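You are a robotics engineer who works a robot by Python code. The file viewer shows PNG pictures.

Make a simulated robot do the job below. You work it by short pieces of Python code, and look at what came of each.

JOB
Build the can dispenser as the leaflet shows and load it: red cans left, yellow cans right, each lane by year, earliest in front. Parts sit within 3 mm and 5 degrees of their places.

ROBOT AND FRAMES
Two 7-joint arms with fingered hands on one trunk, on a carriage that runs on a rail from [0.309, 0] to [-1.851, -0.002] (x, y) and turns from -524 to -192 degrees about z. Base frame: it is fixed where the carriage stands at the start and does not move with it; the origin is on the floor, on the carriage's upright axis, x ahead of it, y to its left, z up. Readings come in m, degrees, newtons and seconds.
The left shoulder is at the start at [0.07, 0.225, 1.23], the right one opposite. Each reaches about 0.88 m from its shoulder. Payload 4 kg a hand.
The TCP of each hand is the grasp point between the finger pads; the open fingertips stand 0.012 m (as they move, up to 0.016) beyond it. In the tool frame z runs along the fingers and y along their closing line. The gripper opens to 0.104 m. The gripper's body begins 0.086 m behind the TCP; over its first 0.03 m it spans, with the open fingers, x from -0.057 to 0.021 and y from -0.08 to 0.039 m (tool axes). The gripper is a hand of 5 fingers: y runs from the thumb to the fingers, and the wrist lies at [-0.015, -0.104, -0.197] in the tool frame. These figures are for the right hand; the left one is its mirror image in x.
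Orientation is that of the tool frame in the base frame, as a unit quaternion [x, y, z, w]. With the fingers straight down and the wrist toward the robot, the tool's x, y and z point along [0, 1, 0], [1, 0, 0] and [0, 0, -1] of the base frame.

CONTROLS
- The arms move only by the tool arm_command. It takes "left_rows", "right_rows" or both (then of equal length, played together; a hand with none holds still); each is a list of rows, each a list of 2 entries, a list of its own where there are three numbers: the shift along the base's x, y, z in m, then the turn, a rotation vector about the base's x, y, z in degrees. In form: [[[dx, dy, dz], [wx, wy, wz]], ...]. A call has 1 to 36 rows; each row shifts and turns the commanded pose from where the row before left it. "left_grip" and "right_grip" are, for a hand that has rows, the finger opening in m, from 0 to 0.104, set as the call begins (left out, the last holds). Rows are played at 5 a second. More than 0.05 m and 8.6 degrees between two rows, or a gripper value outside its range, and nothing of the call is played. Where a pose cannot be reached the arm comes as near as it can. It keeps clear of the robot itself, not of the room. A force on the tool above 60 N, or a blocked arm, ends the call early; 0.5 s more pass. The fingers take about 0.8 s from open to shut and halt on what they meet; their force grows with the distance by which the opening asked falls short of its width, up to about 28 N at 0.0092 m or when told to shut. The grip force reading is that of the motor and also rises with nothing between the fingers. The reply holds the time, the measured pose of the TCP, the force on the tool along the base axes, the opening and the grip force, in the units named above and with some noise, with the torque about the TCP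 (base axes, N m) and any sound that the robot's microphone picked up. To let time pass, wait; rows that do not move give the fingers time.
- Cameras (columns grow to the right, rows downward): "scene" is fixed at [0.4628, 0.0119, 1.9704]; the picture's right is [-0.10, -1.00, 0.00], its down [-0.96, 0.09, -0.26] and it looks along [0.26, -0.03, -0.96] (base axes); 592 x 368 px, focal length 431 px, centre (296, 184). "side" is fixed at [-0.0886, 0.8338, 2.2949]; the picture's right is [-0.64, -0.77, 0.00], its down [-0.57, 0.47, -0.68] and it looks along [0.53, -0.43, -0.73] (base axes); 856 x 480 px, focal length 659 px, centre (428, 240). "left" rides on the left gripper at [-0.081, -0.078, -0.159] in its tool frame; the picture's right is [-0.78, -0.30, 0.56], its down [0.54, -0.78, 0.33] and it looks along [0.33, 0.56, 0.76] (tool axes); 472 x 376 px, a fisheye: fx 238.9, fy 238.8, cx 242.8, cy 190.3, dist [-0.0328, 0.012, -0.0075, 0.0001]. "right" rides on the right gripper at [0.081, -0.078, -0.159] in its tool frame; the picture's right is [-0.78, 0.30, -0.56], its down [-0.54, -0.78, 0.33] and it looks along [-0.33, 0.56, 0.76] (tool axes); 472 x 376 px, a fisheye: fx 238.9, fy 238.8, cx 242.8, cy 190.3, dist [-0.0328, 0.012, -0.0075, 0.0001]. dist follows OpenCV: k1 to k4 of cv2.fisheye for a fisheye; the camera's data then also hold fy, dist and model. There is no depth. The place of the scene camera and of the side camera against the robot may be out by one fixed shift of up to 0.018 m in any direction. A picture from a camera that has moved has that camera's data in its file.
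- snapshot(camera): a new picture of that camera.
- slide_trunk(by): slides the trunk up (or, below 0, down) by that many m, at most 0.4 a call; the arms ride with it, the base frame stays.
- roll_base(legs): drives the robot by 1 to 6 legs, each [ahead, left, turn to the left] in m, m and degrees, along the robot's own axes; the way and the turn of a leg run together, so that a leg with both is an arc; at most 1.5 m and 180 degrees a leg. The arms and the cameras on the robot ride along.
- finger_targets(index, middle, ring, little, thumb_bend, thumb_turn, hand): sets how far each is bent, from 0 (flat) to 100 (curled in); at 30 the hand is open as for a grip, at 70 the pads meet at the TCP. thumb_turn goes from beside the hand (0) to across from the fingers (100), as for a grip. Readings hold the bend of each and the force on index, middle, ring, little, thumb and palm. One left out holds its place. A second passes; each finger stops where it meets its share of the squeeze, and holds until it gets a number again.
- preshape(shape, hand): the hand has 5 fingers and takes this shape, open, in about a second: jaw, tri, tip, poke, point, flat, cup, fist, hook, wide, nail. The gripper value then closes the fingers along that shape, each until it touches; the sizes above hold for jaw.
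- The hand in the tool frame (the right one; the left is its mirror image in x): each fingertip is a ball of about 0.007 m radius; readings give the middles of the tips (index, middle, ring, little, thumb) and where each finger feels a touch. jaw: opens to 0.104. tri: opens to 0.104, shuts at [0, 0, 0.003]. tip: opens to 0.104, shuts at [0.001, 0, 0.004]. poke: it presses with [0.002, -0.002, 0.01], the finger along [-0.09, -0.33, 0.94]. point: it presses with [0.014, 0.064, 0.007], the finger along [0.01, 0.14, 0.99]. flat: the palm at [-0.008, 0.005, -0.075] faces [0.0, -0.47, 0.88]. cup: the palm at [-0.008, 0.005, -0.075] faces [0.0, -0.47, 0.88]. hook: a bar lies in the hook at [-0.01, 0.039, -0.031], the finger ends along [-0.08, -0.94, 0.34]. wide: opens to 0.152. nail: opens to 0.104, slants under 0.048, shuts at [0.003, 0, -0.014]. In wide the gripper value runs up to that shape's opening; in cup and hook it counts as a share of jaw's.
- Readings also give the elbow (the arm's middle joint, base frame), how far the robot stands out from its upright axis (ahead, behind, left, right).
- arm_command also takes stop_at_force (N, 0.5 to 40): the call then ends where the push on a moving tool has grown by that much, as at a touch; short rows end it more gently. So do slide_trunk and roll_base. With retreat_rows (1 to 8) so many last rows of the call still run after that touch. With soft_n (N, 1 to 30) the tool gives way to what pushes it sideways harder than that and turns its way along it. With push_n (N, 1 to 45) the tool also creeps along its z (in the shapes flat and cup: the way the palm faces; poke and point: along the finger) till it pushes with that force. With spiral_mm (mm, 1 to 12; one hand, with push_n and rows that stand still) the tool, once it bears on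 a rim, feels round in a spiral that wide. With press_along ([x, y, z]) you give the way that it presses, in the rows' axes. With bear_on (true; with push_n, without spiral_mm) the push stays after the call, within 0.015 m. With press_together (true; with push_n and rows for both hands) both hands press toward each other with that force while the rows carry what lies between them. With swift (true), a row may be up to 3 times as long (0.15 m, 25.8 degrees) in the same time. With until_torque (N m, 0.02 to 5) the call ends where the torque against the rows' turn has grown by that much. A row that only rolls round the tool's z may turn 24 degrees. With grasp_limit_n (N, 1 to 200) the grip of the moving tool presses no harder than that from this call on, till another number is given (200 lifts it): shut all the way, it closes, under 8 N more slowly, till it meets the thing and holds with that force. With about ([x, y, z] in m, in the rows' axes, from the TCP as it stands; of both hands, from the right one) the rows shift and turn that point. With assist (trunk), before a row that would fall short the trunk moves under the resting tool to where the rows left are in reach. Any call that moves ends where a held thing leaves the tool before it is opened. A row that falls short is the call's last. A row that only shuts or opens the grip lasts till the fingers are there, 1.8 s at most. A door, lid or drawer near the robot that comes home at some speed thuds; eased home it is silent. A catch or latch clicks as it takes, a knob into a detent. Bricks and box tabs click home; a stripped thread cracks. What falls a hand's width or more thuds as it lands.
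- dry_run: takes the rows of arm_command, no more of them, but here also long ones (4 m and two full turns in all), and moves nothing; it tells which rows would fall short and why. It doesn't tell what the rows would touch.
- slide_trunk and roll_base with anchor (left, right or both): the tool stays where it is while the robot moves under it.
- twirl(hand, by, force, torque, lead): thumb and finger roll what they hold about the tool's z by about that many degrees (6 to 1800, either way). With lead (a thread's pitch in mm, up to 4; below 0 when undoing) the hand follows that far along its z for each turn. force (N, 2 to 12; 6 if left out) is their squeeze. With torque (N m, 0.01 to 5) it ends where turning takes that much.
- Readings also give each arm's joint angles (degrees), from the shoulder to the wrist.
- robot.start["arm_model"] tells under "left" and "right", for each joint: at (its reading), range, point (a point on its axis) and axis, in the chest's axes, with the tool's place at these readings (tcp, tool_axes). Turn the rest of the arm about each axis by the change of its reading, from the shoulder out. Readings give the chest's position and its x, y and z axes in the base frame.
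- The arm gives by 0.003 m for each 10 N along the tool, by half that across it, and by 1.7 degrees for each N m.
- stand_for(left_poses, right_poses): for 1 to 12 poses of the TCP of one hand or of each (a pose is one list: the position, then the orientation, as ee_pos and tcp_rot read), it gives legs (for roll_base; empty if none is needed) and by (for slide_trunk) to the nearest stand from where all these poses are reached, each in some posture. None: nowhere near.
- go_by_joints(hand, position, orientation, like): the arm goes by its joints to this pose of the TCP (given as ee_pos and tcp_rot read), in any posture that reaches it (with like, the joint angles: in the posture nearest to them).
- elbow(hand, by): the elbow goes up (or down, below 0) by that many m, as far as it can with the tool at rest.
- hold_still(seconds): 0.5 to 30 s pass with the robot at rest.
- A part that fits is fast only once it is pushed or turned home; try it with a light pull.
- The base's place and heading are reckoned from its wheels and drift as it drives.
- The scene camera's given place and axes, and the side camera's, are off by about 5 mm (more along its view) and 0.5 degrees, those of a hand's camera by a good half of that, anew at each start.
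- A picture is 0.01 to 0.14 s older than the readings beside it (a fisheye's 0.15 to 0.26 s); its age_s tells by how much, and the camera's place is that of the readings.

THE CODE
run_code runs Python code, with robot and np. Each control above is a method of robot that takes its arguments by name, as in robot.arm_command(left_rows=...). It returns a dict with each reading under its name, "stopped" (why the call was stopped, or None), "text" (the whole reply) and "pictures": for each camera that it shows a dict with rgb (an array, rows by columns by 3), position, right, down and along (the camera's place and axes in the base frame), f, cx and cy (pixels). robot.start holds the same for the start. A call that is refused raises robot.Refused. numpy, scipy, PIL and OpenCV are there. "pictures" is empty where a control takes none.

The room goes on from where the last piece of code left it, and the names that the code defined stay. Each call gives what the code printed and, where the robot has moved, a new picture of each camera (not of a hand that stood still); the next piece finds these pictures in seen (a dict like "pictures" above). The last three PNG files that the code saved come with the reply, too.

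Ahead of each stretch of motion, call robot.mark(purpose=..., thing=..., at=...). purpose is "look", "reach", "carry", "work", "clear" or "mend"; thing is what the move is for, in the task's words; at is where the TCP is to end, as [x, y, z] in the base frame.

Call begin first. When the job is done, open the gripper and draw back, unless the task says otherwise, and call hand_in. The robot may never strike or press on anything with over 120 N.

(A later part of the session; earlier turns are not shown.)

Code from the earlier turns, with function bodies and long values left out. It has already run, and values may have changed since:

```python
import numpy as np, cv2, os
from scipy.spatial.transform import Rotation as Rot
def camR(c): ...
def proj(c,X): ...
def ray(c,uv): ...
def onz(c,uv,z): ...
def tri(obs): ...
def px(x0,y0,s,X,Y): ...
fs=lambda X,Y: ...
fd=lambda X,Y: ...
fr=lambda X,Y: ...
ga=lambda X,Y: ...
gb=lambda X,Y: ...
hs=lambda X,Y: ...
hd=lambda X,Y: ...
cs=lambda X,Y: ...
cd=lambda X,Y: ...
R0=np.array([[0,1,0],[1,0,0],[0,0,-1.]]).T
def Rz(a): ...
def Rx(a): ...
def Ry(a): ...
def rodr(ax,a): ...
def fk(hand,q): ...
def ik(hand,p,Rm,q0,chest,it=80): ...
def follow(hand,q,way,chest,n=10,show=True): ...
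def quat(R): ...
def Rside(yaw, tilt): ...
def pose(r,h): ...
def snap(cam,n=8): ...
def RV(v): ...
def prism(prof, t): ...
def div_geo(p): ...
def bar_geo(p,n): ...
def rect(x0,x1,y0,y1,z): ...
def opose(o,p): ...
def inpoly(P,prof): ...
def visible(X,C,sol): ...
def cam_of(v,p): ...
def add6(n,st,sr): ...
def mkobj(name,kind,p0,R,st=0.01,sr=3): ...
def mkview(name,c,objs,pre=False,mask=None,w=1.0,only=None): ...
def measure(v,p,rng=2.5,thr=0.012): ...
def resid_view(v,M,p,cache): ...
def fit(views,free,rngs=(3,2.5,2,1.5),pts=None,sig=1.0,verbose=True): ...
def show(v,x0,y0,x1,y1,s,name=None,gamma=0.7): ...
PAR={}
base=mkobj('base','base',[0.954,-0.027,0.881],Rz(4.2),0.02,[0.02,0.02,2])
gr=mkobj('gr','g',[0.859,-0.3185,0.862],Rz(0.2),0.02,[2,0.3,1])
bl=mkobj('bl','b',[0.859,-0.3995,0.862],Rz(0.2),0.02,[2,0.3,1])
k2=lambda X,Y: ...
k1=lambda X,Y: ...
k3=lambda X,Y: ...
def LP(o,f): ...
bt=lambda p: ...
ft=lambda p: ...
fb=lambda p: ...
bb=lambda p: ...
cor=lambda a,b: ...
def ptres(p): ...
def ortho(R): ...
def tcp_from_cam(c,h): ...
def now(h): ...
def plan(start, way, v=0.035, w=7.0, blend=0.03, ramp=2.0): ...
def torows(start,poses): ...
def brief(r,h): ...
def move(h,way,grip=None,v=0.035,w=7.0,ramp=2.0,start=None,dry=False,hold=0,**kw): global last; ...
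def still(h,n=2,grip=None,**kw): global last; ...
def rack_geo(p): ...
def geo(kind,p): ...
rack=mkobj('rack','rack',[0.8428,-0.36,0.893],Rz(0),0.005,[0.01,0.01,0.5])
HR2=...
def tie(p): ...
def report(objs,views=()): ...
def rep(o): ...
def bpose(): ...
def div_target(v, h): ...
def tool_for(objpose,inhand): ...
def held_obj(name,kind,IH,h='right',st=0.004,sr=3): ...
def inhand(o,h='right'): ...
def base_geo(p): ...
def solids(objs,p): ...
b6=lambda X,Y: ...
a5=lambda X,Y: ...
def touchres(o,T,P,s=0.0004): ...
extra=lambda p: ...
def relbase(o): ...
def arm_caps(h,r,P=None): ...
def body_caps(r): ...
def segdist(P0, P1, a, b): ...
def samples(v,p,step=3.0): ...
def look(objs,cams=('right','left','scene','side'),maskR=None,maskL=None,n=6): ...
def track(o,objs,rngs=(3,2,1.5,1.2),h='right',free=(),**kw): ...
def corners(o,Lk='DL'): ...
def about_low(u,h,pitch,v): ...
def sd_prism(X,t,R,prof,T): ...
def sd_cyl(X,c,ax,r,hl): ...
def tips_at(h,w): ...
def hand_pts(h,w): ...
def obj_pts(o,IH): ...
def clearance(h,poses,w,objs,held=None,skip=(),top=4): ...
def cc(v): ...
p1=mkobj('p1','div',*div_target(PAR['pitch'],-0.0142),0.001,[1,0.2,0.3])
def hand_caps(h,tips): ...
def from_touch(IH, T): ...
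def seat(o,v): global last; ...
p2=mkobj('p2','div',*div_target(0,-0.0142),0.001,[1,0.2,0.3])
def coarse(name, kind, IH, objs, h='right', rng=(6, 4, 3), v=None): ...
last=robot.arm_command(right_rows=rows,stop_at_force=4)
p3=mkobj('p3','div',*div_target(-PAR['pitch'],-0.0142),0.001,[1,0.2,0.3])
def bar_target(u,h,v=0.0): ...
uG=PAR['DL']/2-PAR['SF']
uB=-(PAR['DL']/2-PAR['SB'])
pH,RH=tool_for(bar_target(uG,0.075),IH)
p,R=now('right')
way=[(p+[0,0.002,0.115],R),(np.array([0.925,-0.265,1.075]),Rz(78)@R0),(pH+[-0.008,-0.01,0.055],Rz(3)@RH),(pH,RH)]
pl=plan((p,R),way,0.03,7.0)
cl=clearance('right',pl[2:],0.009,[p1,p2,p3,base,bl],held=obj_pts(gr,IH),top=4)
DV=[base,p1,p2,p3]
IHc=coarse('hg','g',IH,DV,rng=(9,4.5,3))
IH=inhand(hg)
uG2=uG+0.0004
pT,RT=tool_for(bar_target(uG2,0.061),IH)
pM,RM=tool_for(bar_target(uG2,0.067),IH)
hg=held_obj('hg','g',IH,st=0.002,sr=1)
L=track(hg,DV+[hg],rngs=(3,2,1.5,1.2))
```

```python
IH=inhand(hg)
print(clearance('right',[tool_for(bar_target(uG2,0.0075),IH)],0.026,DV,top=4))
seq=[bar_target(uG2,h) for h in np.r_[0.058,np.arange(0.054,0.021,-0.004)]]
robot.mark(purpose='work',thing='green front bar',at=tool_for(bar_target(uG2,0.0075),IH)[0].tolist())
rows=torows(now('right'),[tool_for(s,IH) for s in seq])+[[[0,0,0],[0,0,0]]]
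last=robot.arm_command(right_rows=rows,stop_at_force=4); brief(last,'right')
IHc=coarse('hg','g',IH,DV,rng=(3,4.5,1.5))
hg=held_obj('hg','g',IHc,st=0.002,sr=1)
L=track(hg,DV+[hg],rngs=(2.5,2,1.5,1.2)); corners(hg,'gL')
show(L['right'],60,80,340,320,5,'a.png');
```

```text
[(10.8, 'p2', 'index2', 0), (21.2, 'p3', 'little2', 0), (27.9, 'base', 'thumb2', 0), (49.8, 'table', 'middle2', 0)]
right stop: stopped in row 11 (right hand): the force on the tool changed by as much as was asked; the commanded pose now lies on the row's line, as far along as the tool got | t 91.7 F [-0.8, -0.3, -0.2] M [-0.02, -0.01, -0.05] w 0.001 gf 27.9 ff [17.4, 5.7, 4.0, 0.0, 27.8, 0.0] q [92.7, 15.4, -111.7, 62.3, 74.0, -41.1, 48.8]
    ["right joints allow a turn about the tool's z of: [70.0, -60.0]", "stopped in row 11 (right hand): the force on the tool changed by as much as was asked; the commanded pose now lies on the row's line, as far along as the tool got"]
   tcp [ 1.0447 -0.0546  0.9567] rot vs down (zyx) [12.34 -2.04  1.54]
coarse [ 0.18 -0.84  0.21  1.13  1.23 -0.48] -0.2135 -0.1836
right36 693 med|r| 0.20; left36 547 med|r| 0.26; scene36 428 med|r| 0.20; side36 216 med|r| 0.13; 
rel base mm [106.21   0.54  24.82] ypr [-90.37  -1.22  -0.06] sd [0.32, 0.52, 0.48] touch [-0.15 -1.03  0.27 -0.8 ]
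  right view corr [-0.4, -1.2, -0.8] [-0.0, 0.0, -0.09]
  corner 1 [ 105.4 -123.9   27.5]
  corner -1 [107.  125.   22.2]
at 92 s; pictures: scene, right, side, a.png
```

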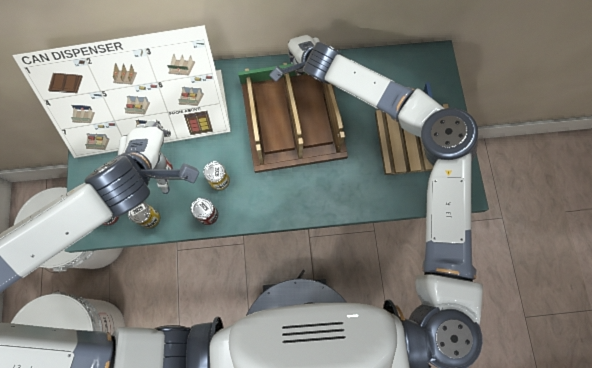

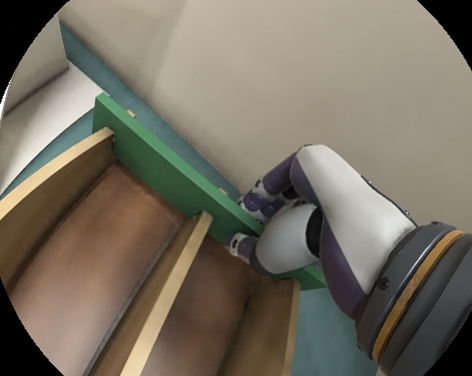

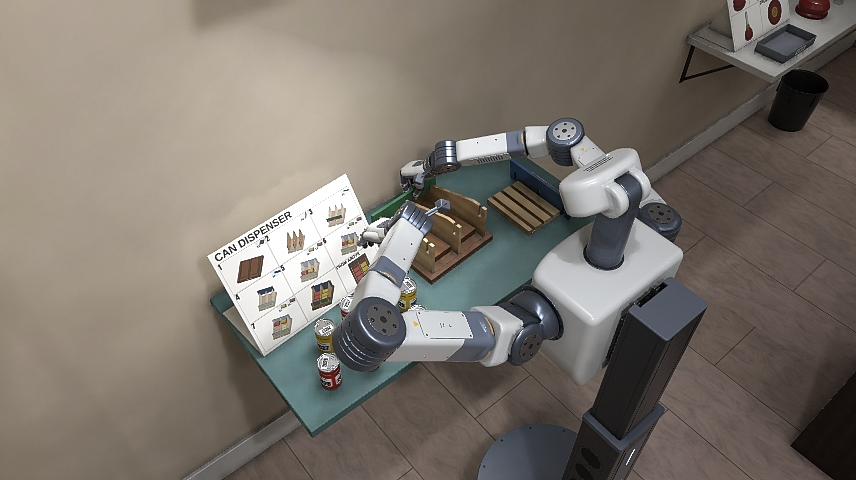

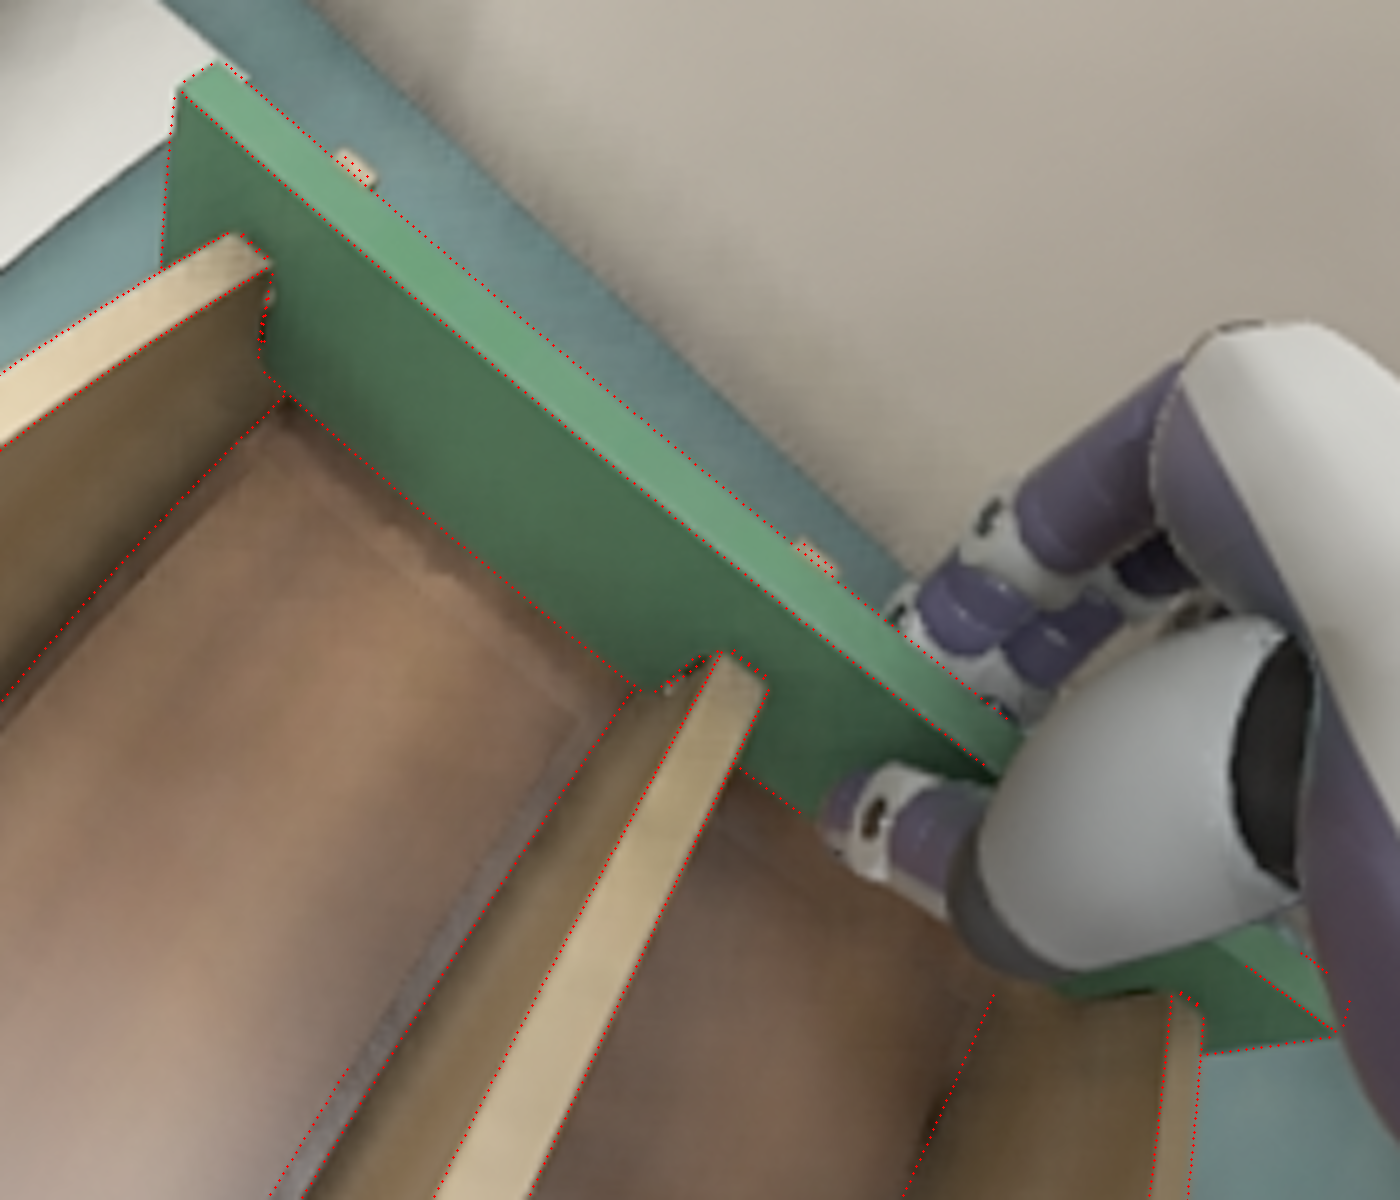

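```python
IH=inhand(hg)
seq=[bar_target(uG2+0.0003,h,0.0002) for h in (0.022,0.019,0.016,0.013,0.010,0.007,0.004,0.002,0.0)]
rows=torows(now('right'),[tool_for(s,IH) for s in seq])
last=robot.arm_command(right_rows=rows,stop_at_force=12); brief(last,'right')
IHc=coarse('hg','g',IH,DV,rng=(3,4.5,1.5))
hg=held_obj('hg','g',IHc,st=0.002,sr=1)
L=track(hg,DV+[hg],rngs=(2.5,2,1.5,1.2)); corners(hg,'gL')
show(L['right'],60,80,340,320,5,'a.png');
```

```text
right stop: None | t 93.8 F [-1.6, -1.8, 7.9] M [-0.05, 0.0, -0.03] w 0.001 gf 28.1 ff [18.1, 5.8, 4.1, 0.1, 29.8, 0.0] q [90.1, 15.6, -111.4, 61.2, 72.5, -38.6, 48.8]
    ["right joints allow a turn about the tool's z of: [70.0, -60.0]"]
   tcp [ 1.044  -0.0568  0.9376] rot vs down (zyx) [12.73 -2.79  2.57]
coarse [ 0.48  0.66 -0.2   0.05  1.26 -0.13] -0.2119 -0.1658
right38 711 med|r| 0.22; left38 545 med|r| 0.27; scene38 429 med|r| 0.18; side38 195 med|r| 0.12; 
rel base mm [105.13  -0.19   7.77] ypr [-90.22  -0.21   0.43] sd [0.3, 0.39, 0.5] touch [-0.02 -0.24 -0.24  0.43]
  right view corr [-0.7, 0.1, 0.1] [-0.01, 0.05, -0.05]
  corner 1 [ 104.6 -124.6    8.2]
  corner -1 [105.6 124.3   7.3]
at 94 s; pictures: scene, right, side, a.png
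```

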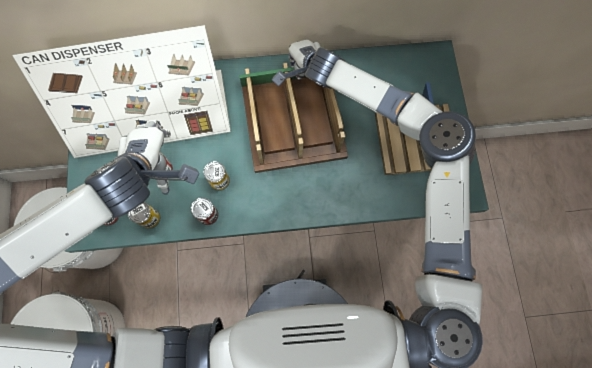

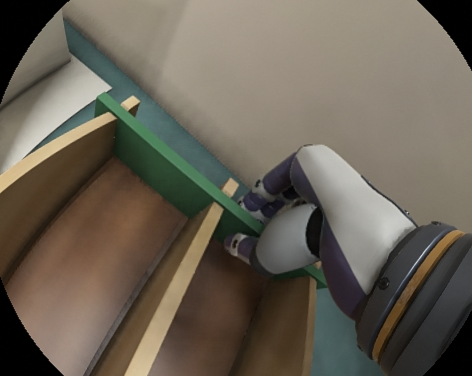

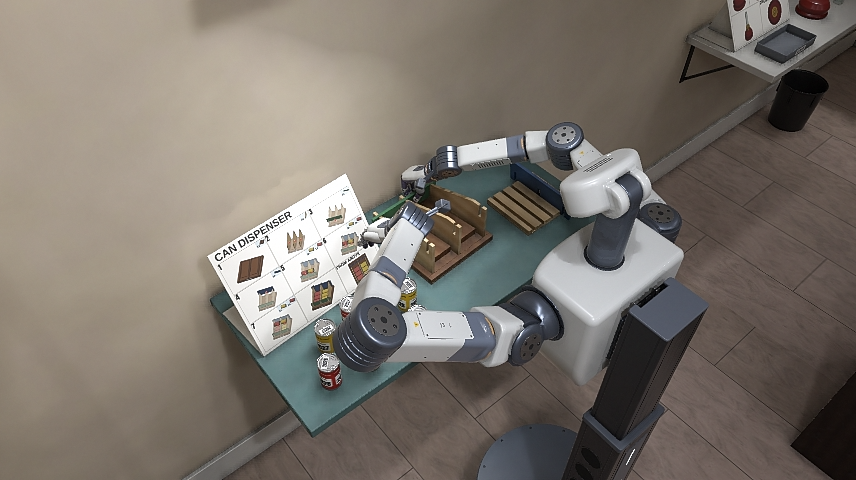

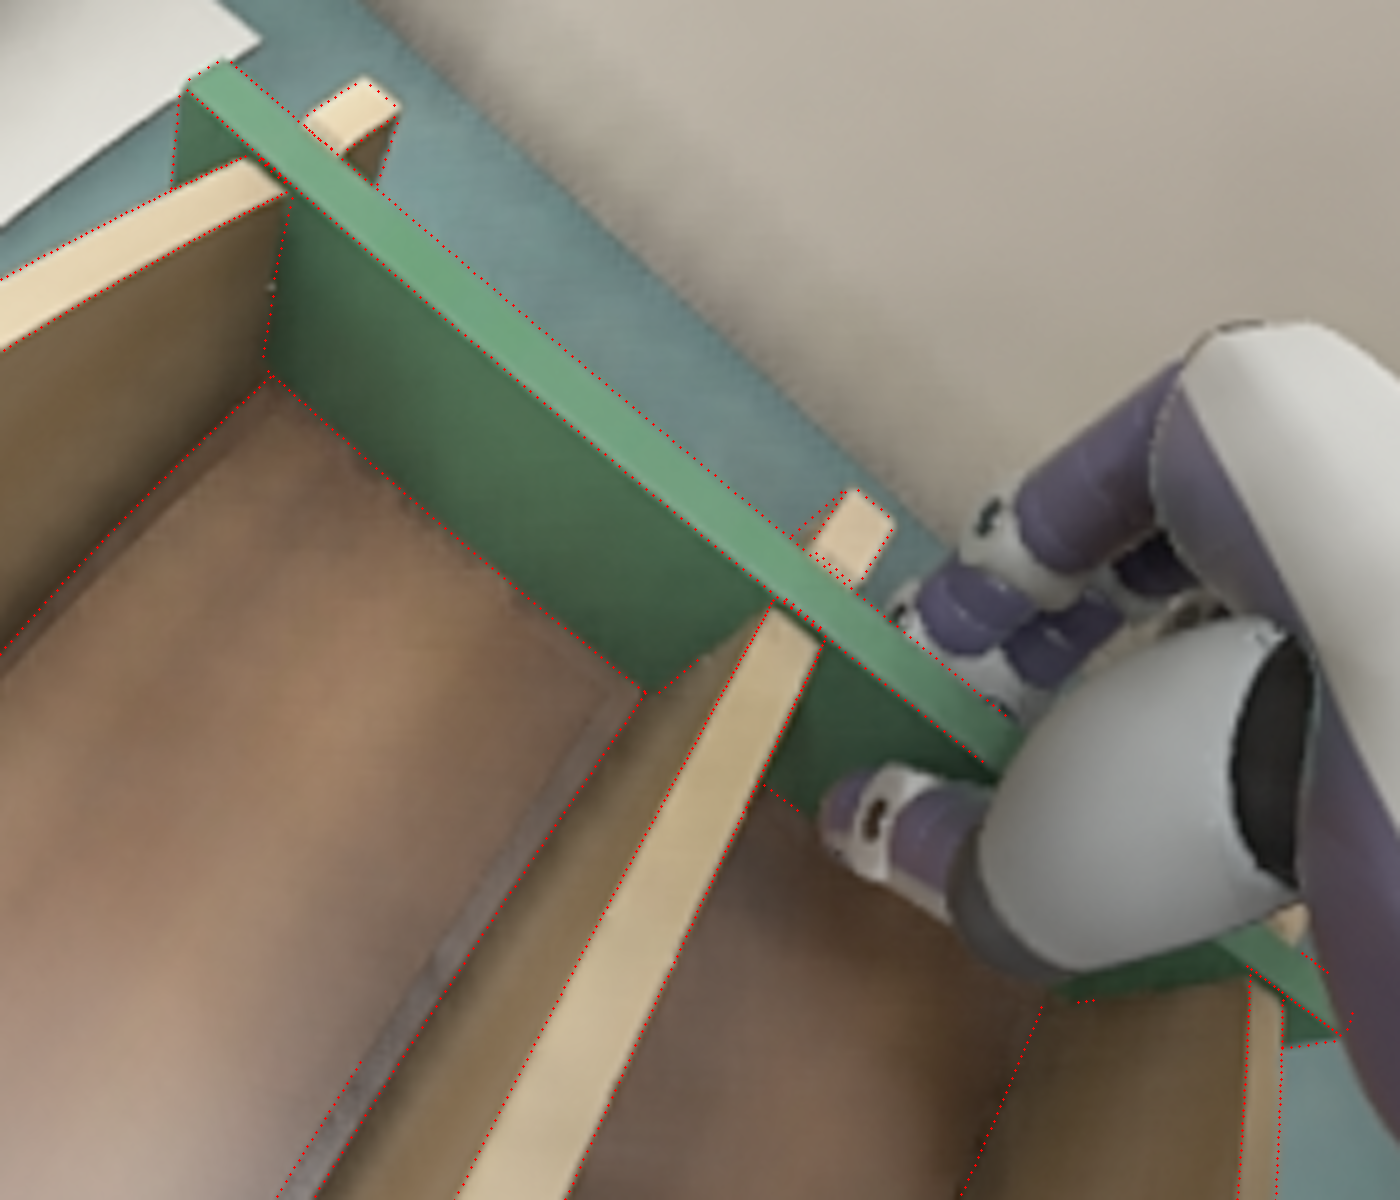

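```python
pg=mkobj('pg','g',*bar_target(uG+0.0002,0.0076),0.001,[0.2,0.5,0.2])
tl,Rl_=opose(bl,PAR); RB_=Rl_@Rz(98)@R0; GB=tl+Rl_@[0.035,0.0015,PAR['bH']-0.024]; ax=Rl_[:,2]; print(GB)
IHb=(RB_.T@(tl-GB),RB_.T@Rl_); print('at the place',clearance('right',[tool_for(bar_target(uB,0.026),IHb)],0.026,DV,top=4))
p,R=now('right'); st=(p-[0,0,0.005],R)
way=[(st[0]+[0,0,0.085],R),(np.array([1.0,-0.17,1.05]),Rz(40)@R0),(GB+ax*0.095+[0.01,0.005,0],RB_),(GB+ax*0.045,RB_)]
pl=plan(st,way+[(GB,RB_)],0.035,7.5); print(len(pl)); cl=clearance('right',pl,0.026,DV+[pg,bl,rack],top=5); print(cl)
if cl[0][0]>2:
    robot.mark(purpose='clear',thing='green front bar',at=(p+[0,0,0.08]).tolist())
    still('right',2,grip=0.026)
    robot.mark(purpose='reach',thing='blue back bar',at=GB.tolist())
    p,R=now('right'); way[0]=(p+[0,0,0.085],R)
    move('right',way,v=0.035,w=7.5,hold=1)
    L=look(DV+[pg,bl,rack],maskR=HR2)
    fit(list(L.values()),['p1','p2','p3','bl','pg',L['right']['name'],L['left']['name']],rngs=(3,2,1.5)); print(relbase(p1),relbase(p2),relbase(p3),relbase(pg)); rep(bl); n=L['right']['name']; print([PAR[n+'.'+k]*1e3 for k in 'xyz'])
    show(L['right'],20,40,350,376,4,'a.png');
```

```text
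[ 0.8754 -0.3891  0.9405]
at the place [(7.5, 'p2', 'index1', 0), (16.4, 'p3', 'little2', 0), (54.4, 'base', 'index2', 0), (95.5, 'table', 'middle2', 0)]
19
[(7.7, 'bl', 'thumb2', 17), (7.8, 'pg', 'thumb2', 0), (10.8, 'p2', 'index2', 0), (20.7, 'p3', 'little2', 0), (29.2, 'base', 'thumb2', 0)]
right stop: None | t 96.1 F [0.0, 0.1, 0.2] M [-0.04, -0.01, 0.0] w 0.0272 gf 0.0 ff [0.0, 0.0, 0.1, 0.1, 0.0, 0.0] q [90.2, 15.7, -111.2, 61.4, 72.8, -38.9, 48.4]
    ["right joints allow a turn about the tool's z of: [70.0, -60.0]"]
   tcp [ 1.0452 -0.0556  0.937 ] rot vs down (zyx) [12.85 -2.47  2.53]
right stop: None | t 100.1 F [-1.0, -0.4, 0.1] M [-0.01, -0.02, 0.01] w 0.0271 gf 0.1 ff [0.1, 0.0, 0.1, 0.0, 0.0, 0.0] q [85.1, 54.1, -90.0, 64.8, 117.3, -86.0, -88.9]
    ["right joints allow a turn about the tool's z of: [240.0, -90.0]"]
   tcp [ 0.8757 -0.3819  0.98  ] rot vs down (zyx) [97.87  8.83  1.58]
right39 824 med|r| 0.21; left39 585 med|r| 0.25; scene39 673 med|r| 0.17; side39 319 med|r| 0.12; 
(array([ 0.0008,  0.1022, -0.0148]), array([-179.997 ,   -0.0018,   -0.3884])) (array([ 0.0009,  0.0002, -0.0145]), array([-179.9864,    0.0207,   -0.2091])) (array([ 0.0008, -0.1014, -0.0147]), array([-179.9394,    0.0857,   -0.1348])) (array([0.1055, 0.0001, 0.0083]), array([-90.0052,   0.0031,   0.0616]))
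bl [ 0.8403 -0.3998  0.881 ] ypr [ 0.1   0.01 -8.65] sd mm [0.41, 0.42, 0.5] deg [0.32, 0.05, 0.1]
[np.float64(0.7310665575652918), np.float64(-0.8504253008313117), np.float64(1.3909150359208318)]
at 100 s; pictures: scene, right, side, a.png
```

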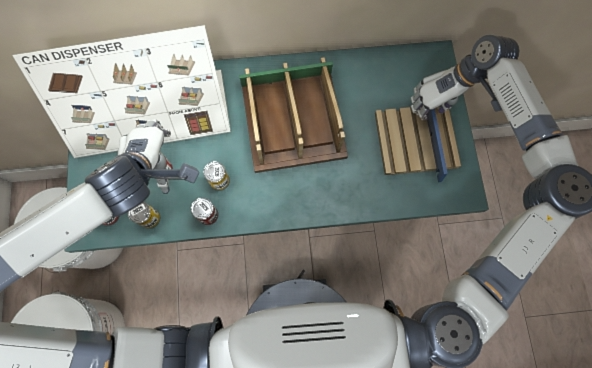

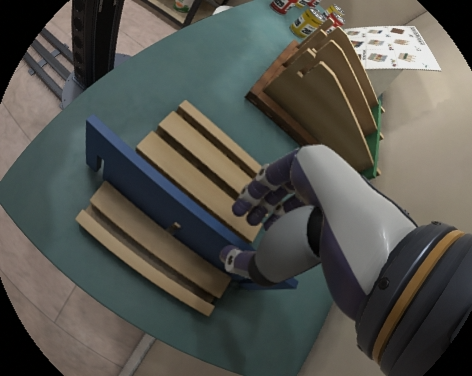

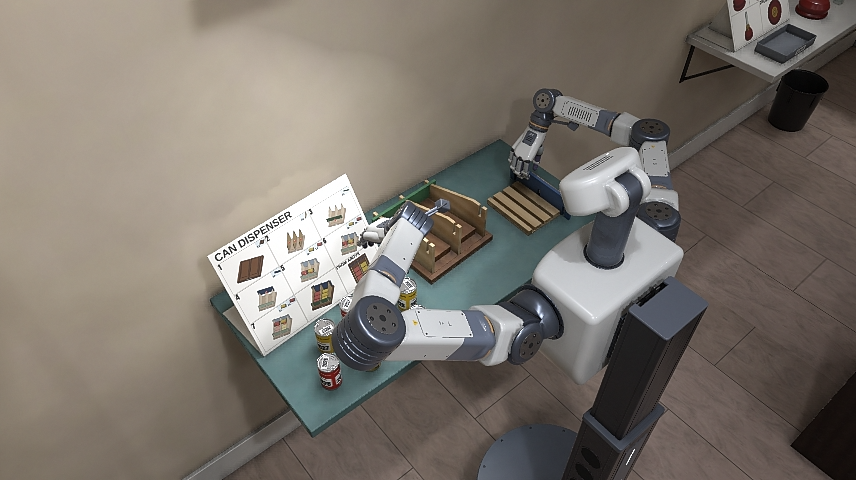

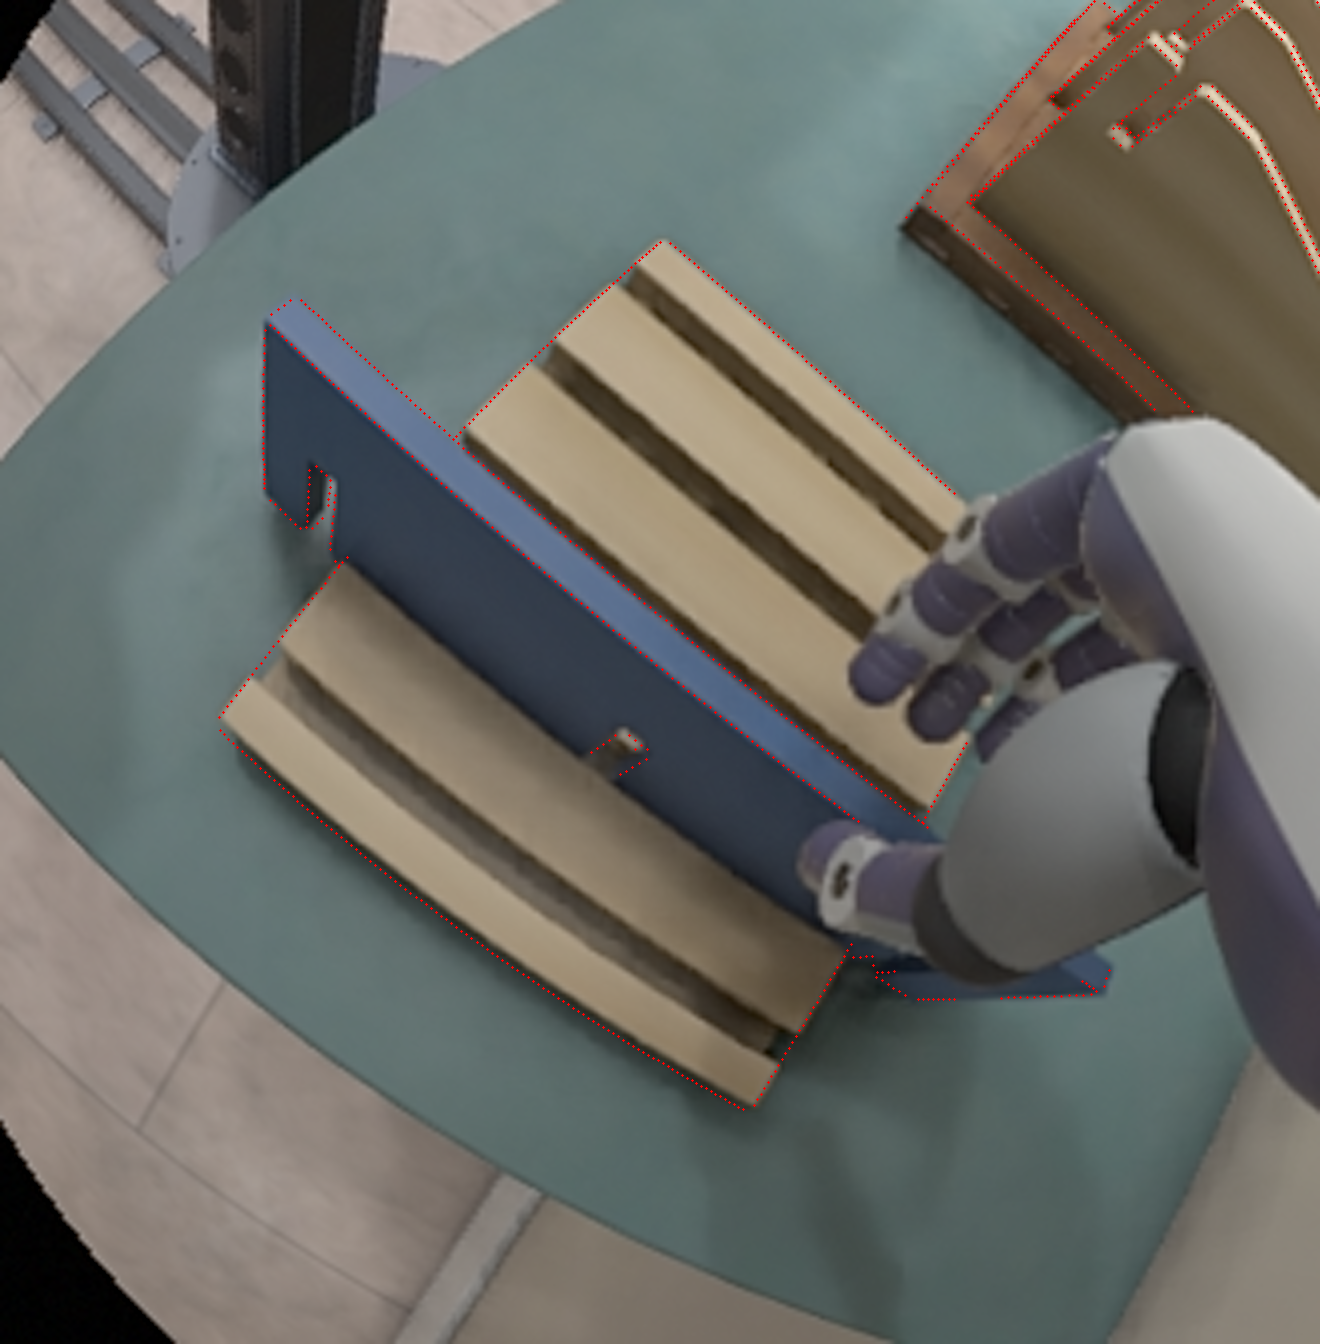

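```python
robot.mark(purpose='reach',thing='blue back bar',at=GB.tolist())
move('right',[(GB+[-0.0005,0.0005,0],RB_)],v=0.018,ramp=1.5)
if abs(last['right_contact_force'][2])<2:
    still('right',11,grip=0.0)
    print(last['right_fingertips'],last.get('right_touch'))
    IH=from_touch(inhand(bl),last['right_touch']); print(IH[0],Rot.from_matrix(IH[1]@(Rz(90)@R0)).as_euler('ZYX',degrees=True))
    pH,RH=tool_for(bar_target(uB,0.132),IH); print(pH,Rot.from_matrix(RH@R0.T).as_euler('ZYX',degrees=True))
    p,R=now('right')
    way=[(p+ax*0.07,R),(np.array([0.865,-0.33,1.09]),Rz(78)@R0),(pH+[0,-0.03,0.03],Rz(6)@RH),(pH+[0,0,0.015],RH),(pH,RH)]
    pl=plan((p,R),way,0.03,7.0); print(len(pl)); cl=clearance('right',pl[2:],0.009,DV+[pg,rack],held=obj_pts(bl,IH),top=5); print(cl)
    move('right',way,v=0.03,w=7,hold=2,dry=True)
```

```text
right stop: None | t 101.2 F [0.7, 0.1, 0.3] M [0.03, 0.01, -0.03] w 0.0271 gf 0.0 ff [0.0, 0.0, 0.0, 0.1, 0.0, 0.0] q [82.1, 53.7, -92.0, 63.1, 117.9, -82.1, -92.8]
    ["right joints allow a turn about the tool's z of: [240.0, -90.0]"]
   tcp [ 0.8744 -0.3893  0.9405] rot vs down (zyx) [98.24  8.99  1.16]
right stop: None | t 104.6 F [0.9, -0.3, 0.3] M [0.05, -0.01, 0.08] w 0.0002 gf 27.4 ff [15.6, 7.1, 5.1, 0.0, 27.9, 0.0] q [82.1, 53.6, -91.9, 62.9, 117.9, -82.3, -93.0]
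    ["right joints allow a turn about the tool's z of: [240.0, -90.0]"]
   tcp [ 0.8748 -0.3899  0.9396] rot vs down (zyx) [98.36  9.05  1.25]
[[0.006, 0.0057, 0.0054], [-0.0104, 0.0043, 0.0031], [-0.0283, 0.0014, 0.0014], [-0.0416, 0.0021, -0.0114], [-0.0004, -0.0123, 0.0028]] [[0.0049, 0.002, 0.0047], [-0.01, -0.0005, 0.0026], [-0.0267, -0.0027, 0.0013], None, [0.0, -0.0077, 0.0031]]
[0.0346 0.0025 0.0594] [ 8.4402  0.0627 -0.4823]
[ 0.8367 -0.0731  1.0901] [12.2209  0.487   0.0081]
18
[(21.7, 'p2', 'held', 15), (22.0, 'p1', 'held', 15), (22.0, 'p3', 'held', 15), (38.9, 'rack', 'held', 0), (55.5, 'table', 'held', 0)]
20 every row is in reach
right fingertips at the last pose, as now bent (base frame): [[0.84, -0.064, 1.085], [0.842, -0.08, 1.087], [0.843, -0.098, 1.089], [0.846, -0.112, 1.102], [0.824, -0.074, 1.087]]
at 105 s; pictures: scene, right, side
```

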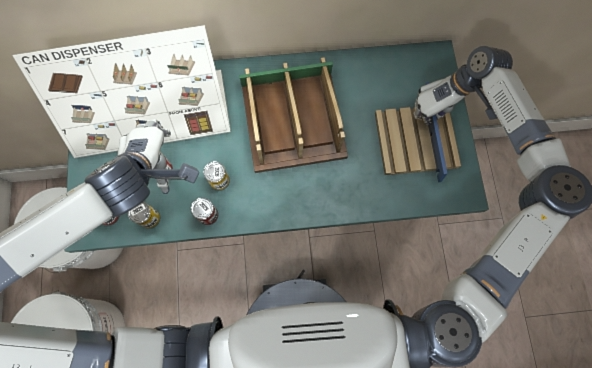

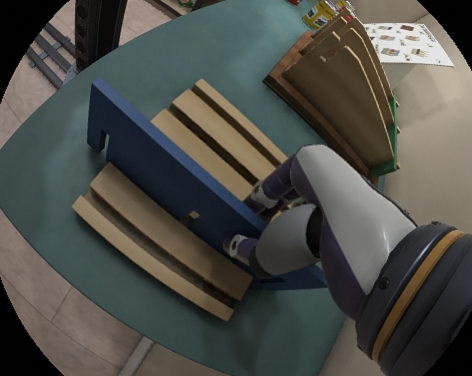

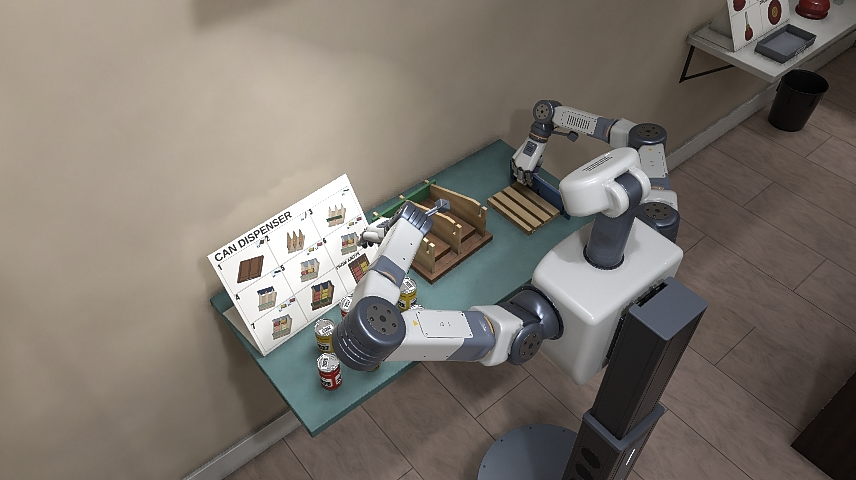

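```python
robot.mark(purpose='carry',thing='blue back bar',at=(pH-[0,0,0.106]).tolist())
move('right',way,v=0.03,w=7,hold=2)
print(last.get('right_touch'))
IH=from_touch(IH,last['right_touch']); DG=DV+[pg]
IHc=coarse('hb','b',IH,DG,rng=(9,6,3))
hb=held_obj('hb','b',IHc,st=0.003,sr=2); print(relbase(hb))
L=track(hb,DG+[hb],rngs=(3,2,1.5,1.2)); corners(hb,'bL')
show(L['right'],20,40,350,376,4,'a.png'); show(L['left'],270,0,472,210,6,'b.png');
```

```text
right stop: None | t 108.8 F [0.5, 0.4, -1.3] M [-0.01, 0.02, -0.02] w 0.0002 gf 27.8 ff [17.1, 6.1, 4.9, 0.0, 28.1, 0.1] q [107.0, 36.8, -99.2, 115.4, 67.9, -71.4, 72.1]
    ["right joints allow a turn about the tool's z of: [140.0, -210.0]"]
   tcp [ 0.8372 -0.072   1.0899] rot vs down (zyx) [11.95  0.22 -0.09]
[[0.0065, 0.0025, 0.0053], [-0.0092, -0.0009, 0.0018], [-0.0262, -0.0042, -0.0005], None, [-0.0003, -0.0078, 0.0025]]
coarse [ 1.84 -2.77  0.38  1.39  1.19 -0.78] -0.2829 -0.2205
(array([-0.1018, -0.0008,  0.1306]), array([-93.7373,  -3.1605,  -0.96  ]))
right41 841 med|r| 0.18; left41 606 med|r| 0.28; scene41 420 med|r| 0.20; side41 241 med|r| 0.12; 
rel base mm [-102.32   -1.14  131.85] ypr [-93.94  -3.45  -0.77] sd [0.2, 0.27, 0.44] touch [-0.4  -0.46 -0.13  0.07]
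  right view corr [-0.6, -0.4, 0.7] [0.04, -0.07, -0.05]
  corner 1 [-110.9 -125.3  139.4]
  corner -1 [-93.8 123.  124.3]
at 109 s; pictures: scene, right, side, a.png, b.png
```

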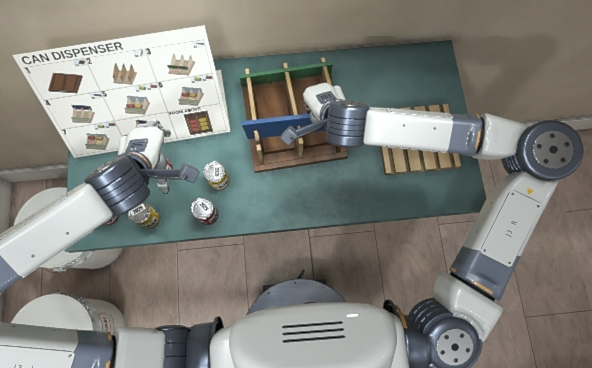

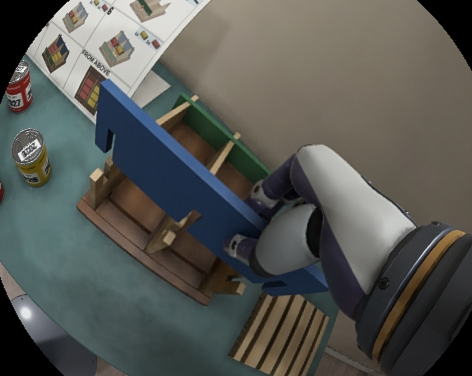

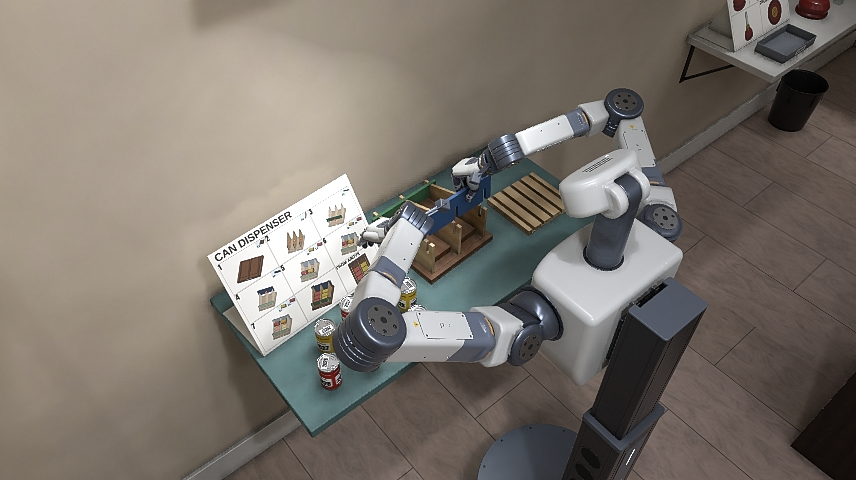

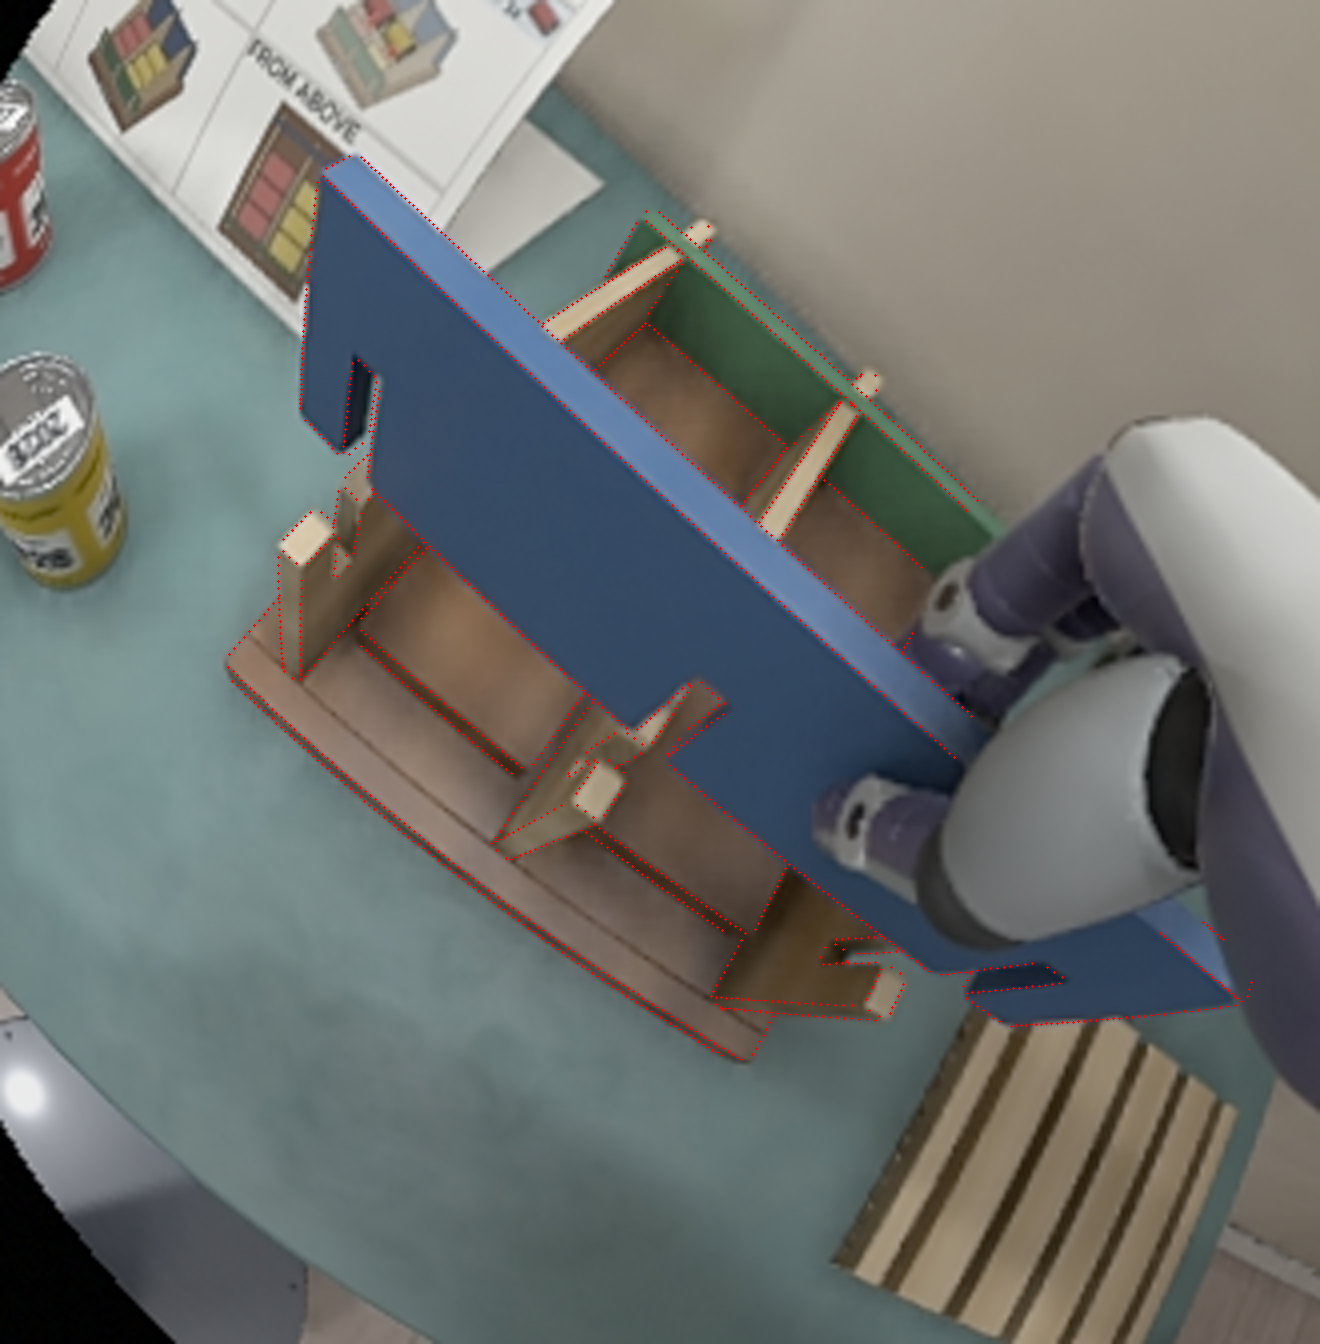

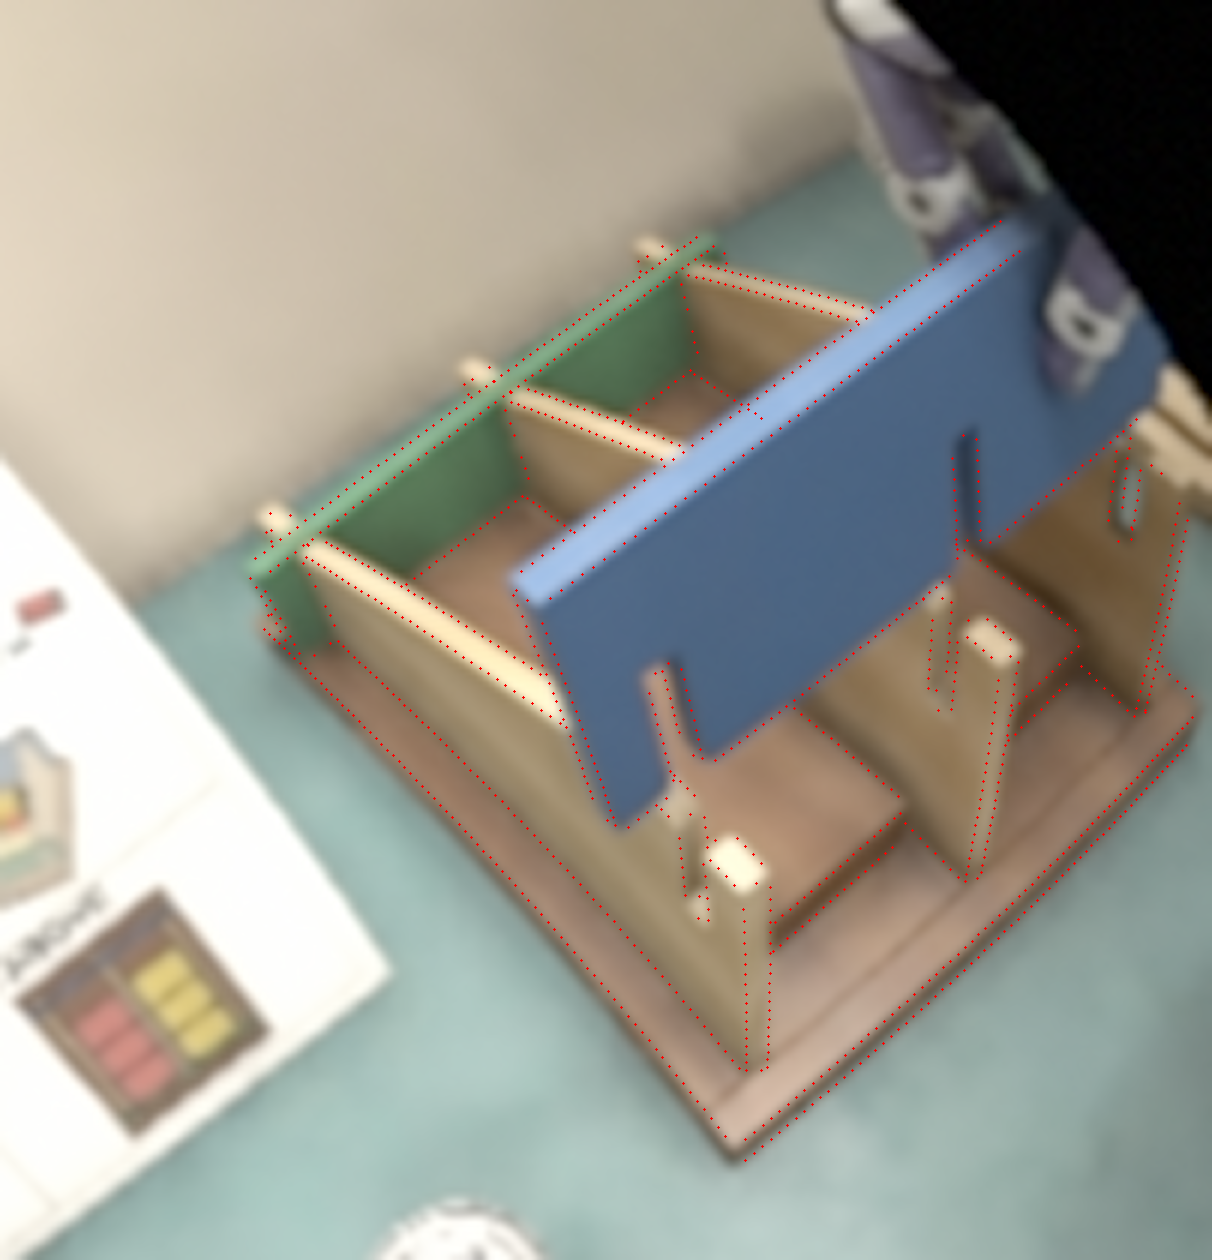

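```python
IH=inhand(hb); uB2=uB+0.0005
print('at the place',clearance('right',[tool_for(bar_target(uB2,0.026),IH)],0.02,DV,top=3))
pT,RT=tool_for(bar_target(uB2,0.1145),IH); pM,RM=tool_for(bar_target(uB2,0.122),IH)
robot.mark(purpose='carry',thing='blue back bar',at=(pT-[0,0,0.088]).tolist())
move('right',[(pM,RM),(pT,RT)],v=0.006,w=2,ramp=1.2,hold=2); print(pT)
hb=held_obj('hb','b',IH,st=0.002,sr=1)
L=track(hb,DG+[hb],rngs=(3,2,1.5,1.2)); corners(hb,'bL')
show(L['right'],60,70,340,320,5,'a.png');
```

```text
at the place [(6.0, 'p2', 'index0', 0), (16.6, 'p3', 'little2', 0), (51.0, 'base', 'middle2', 0)]
right stop: None | t 110.4 F [0.4, 1.0, -1.1] M [-0.05, 0.04, 0.03] w 0.0002 gf 28.6 ff [16.9, 6.2, 5.0, 0.0, 28.0, 0.0] q [103.4, 40.4, -99.3, 116.9, 65.0, -64.9, 69.1]
    ["right joints allow a turn about the tool's z of: [150.0, -210.0]"]
   tcp [ 0.8365 -0.0748  1.0696] rot vs down (zyx) [16.04 -0.96  3.25]
[ 0.8371 -0.0742  1.0706]
right42 855 med|r| 0.16; left42 607 med|r| 0.26; scene42 436 med|r| 0.19; side42 228 med|r| 0.12; 
rel base mm [-104.57    0.03  114.2 ] ypr [-89.62  -0.02  -0.08] sd [0.2, 0.26, 0.46] touch [-1.3  -0.75 -0.03  0.19]
  right view corr [-0.4, -0.0, 0.9] [0.05, -0.17, 0.0]
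  corner 1 [-103.7 -124.6  114.3]
  corner -1 [-105.4  124.7  114.2]
at 110 s; pictures: scene, right, side, a.png
```

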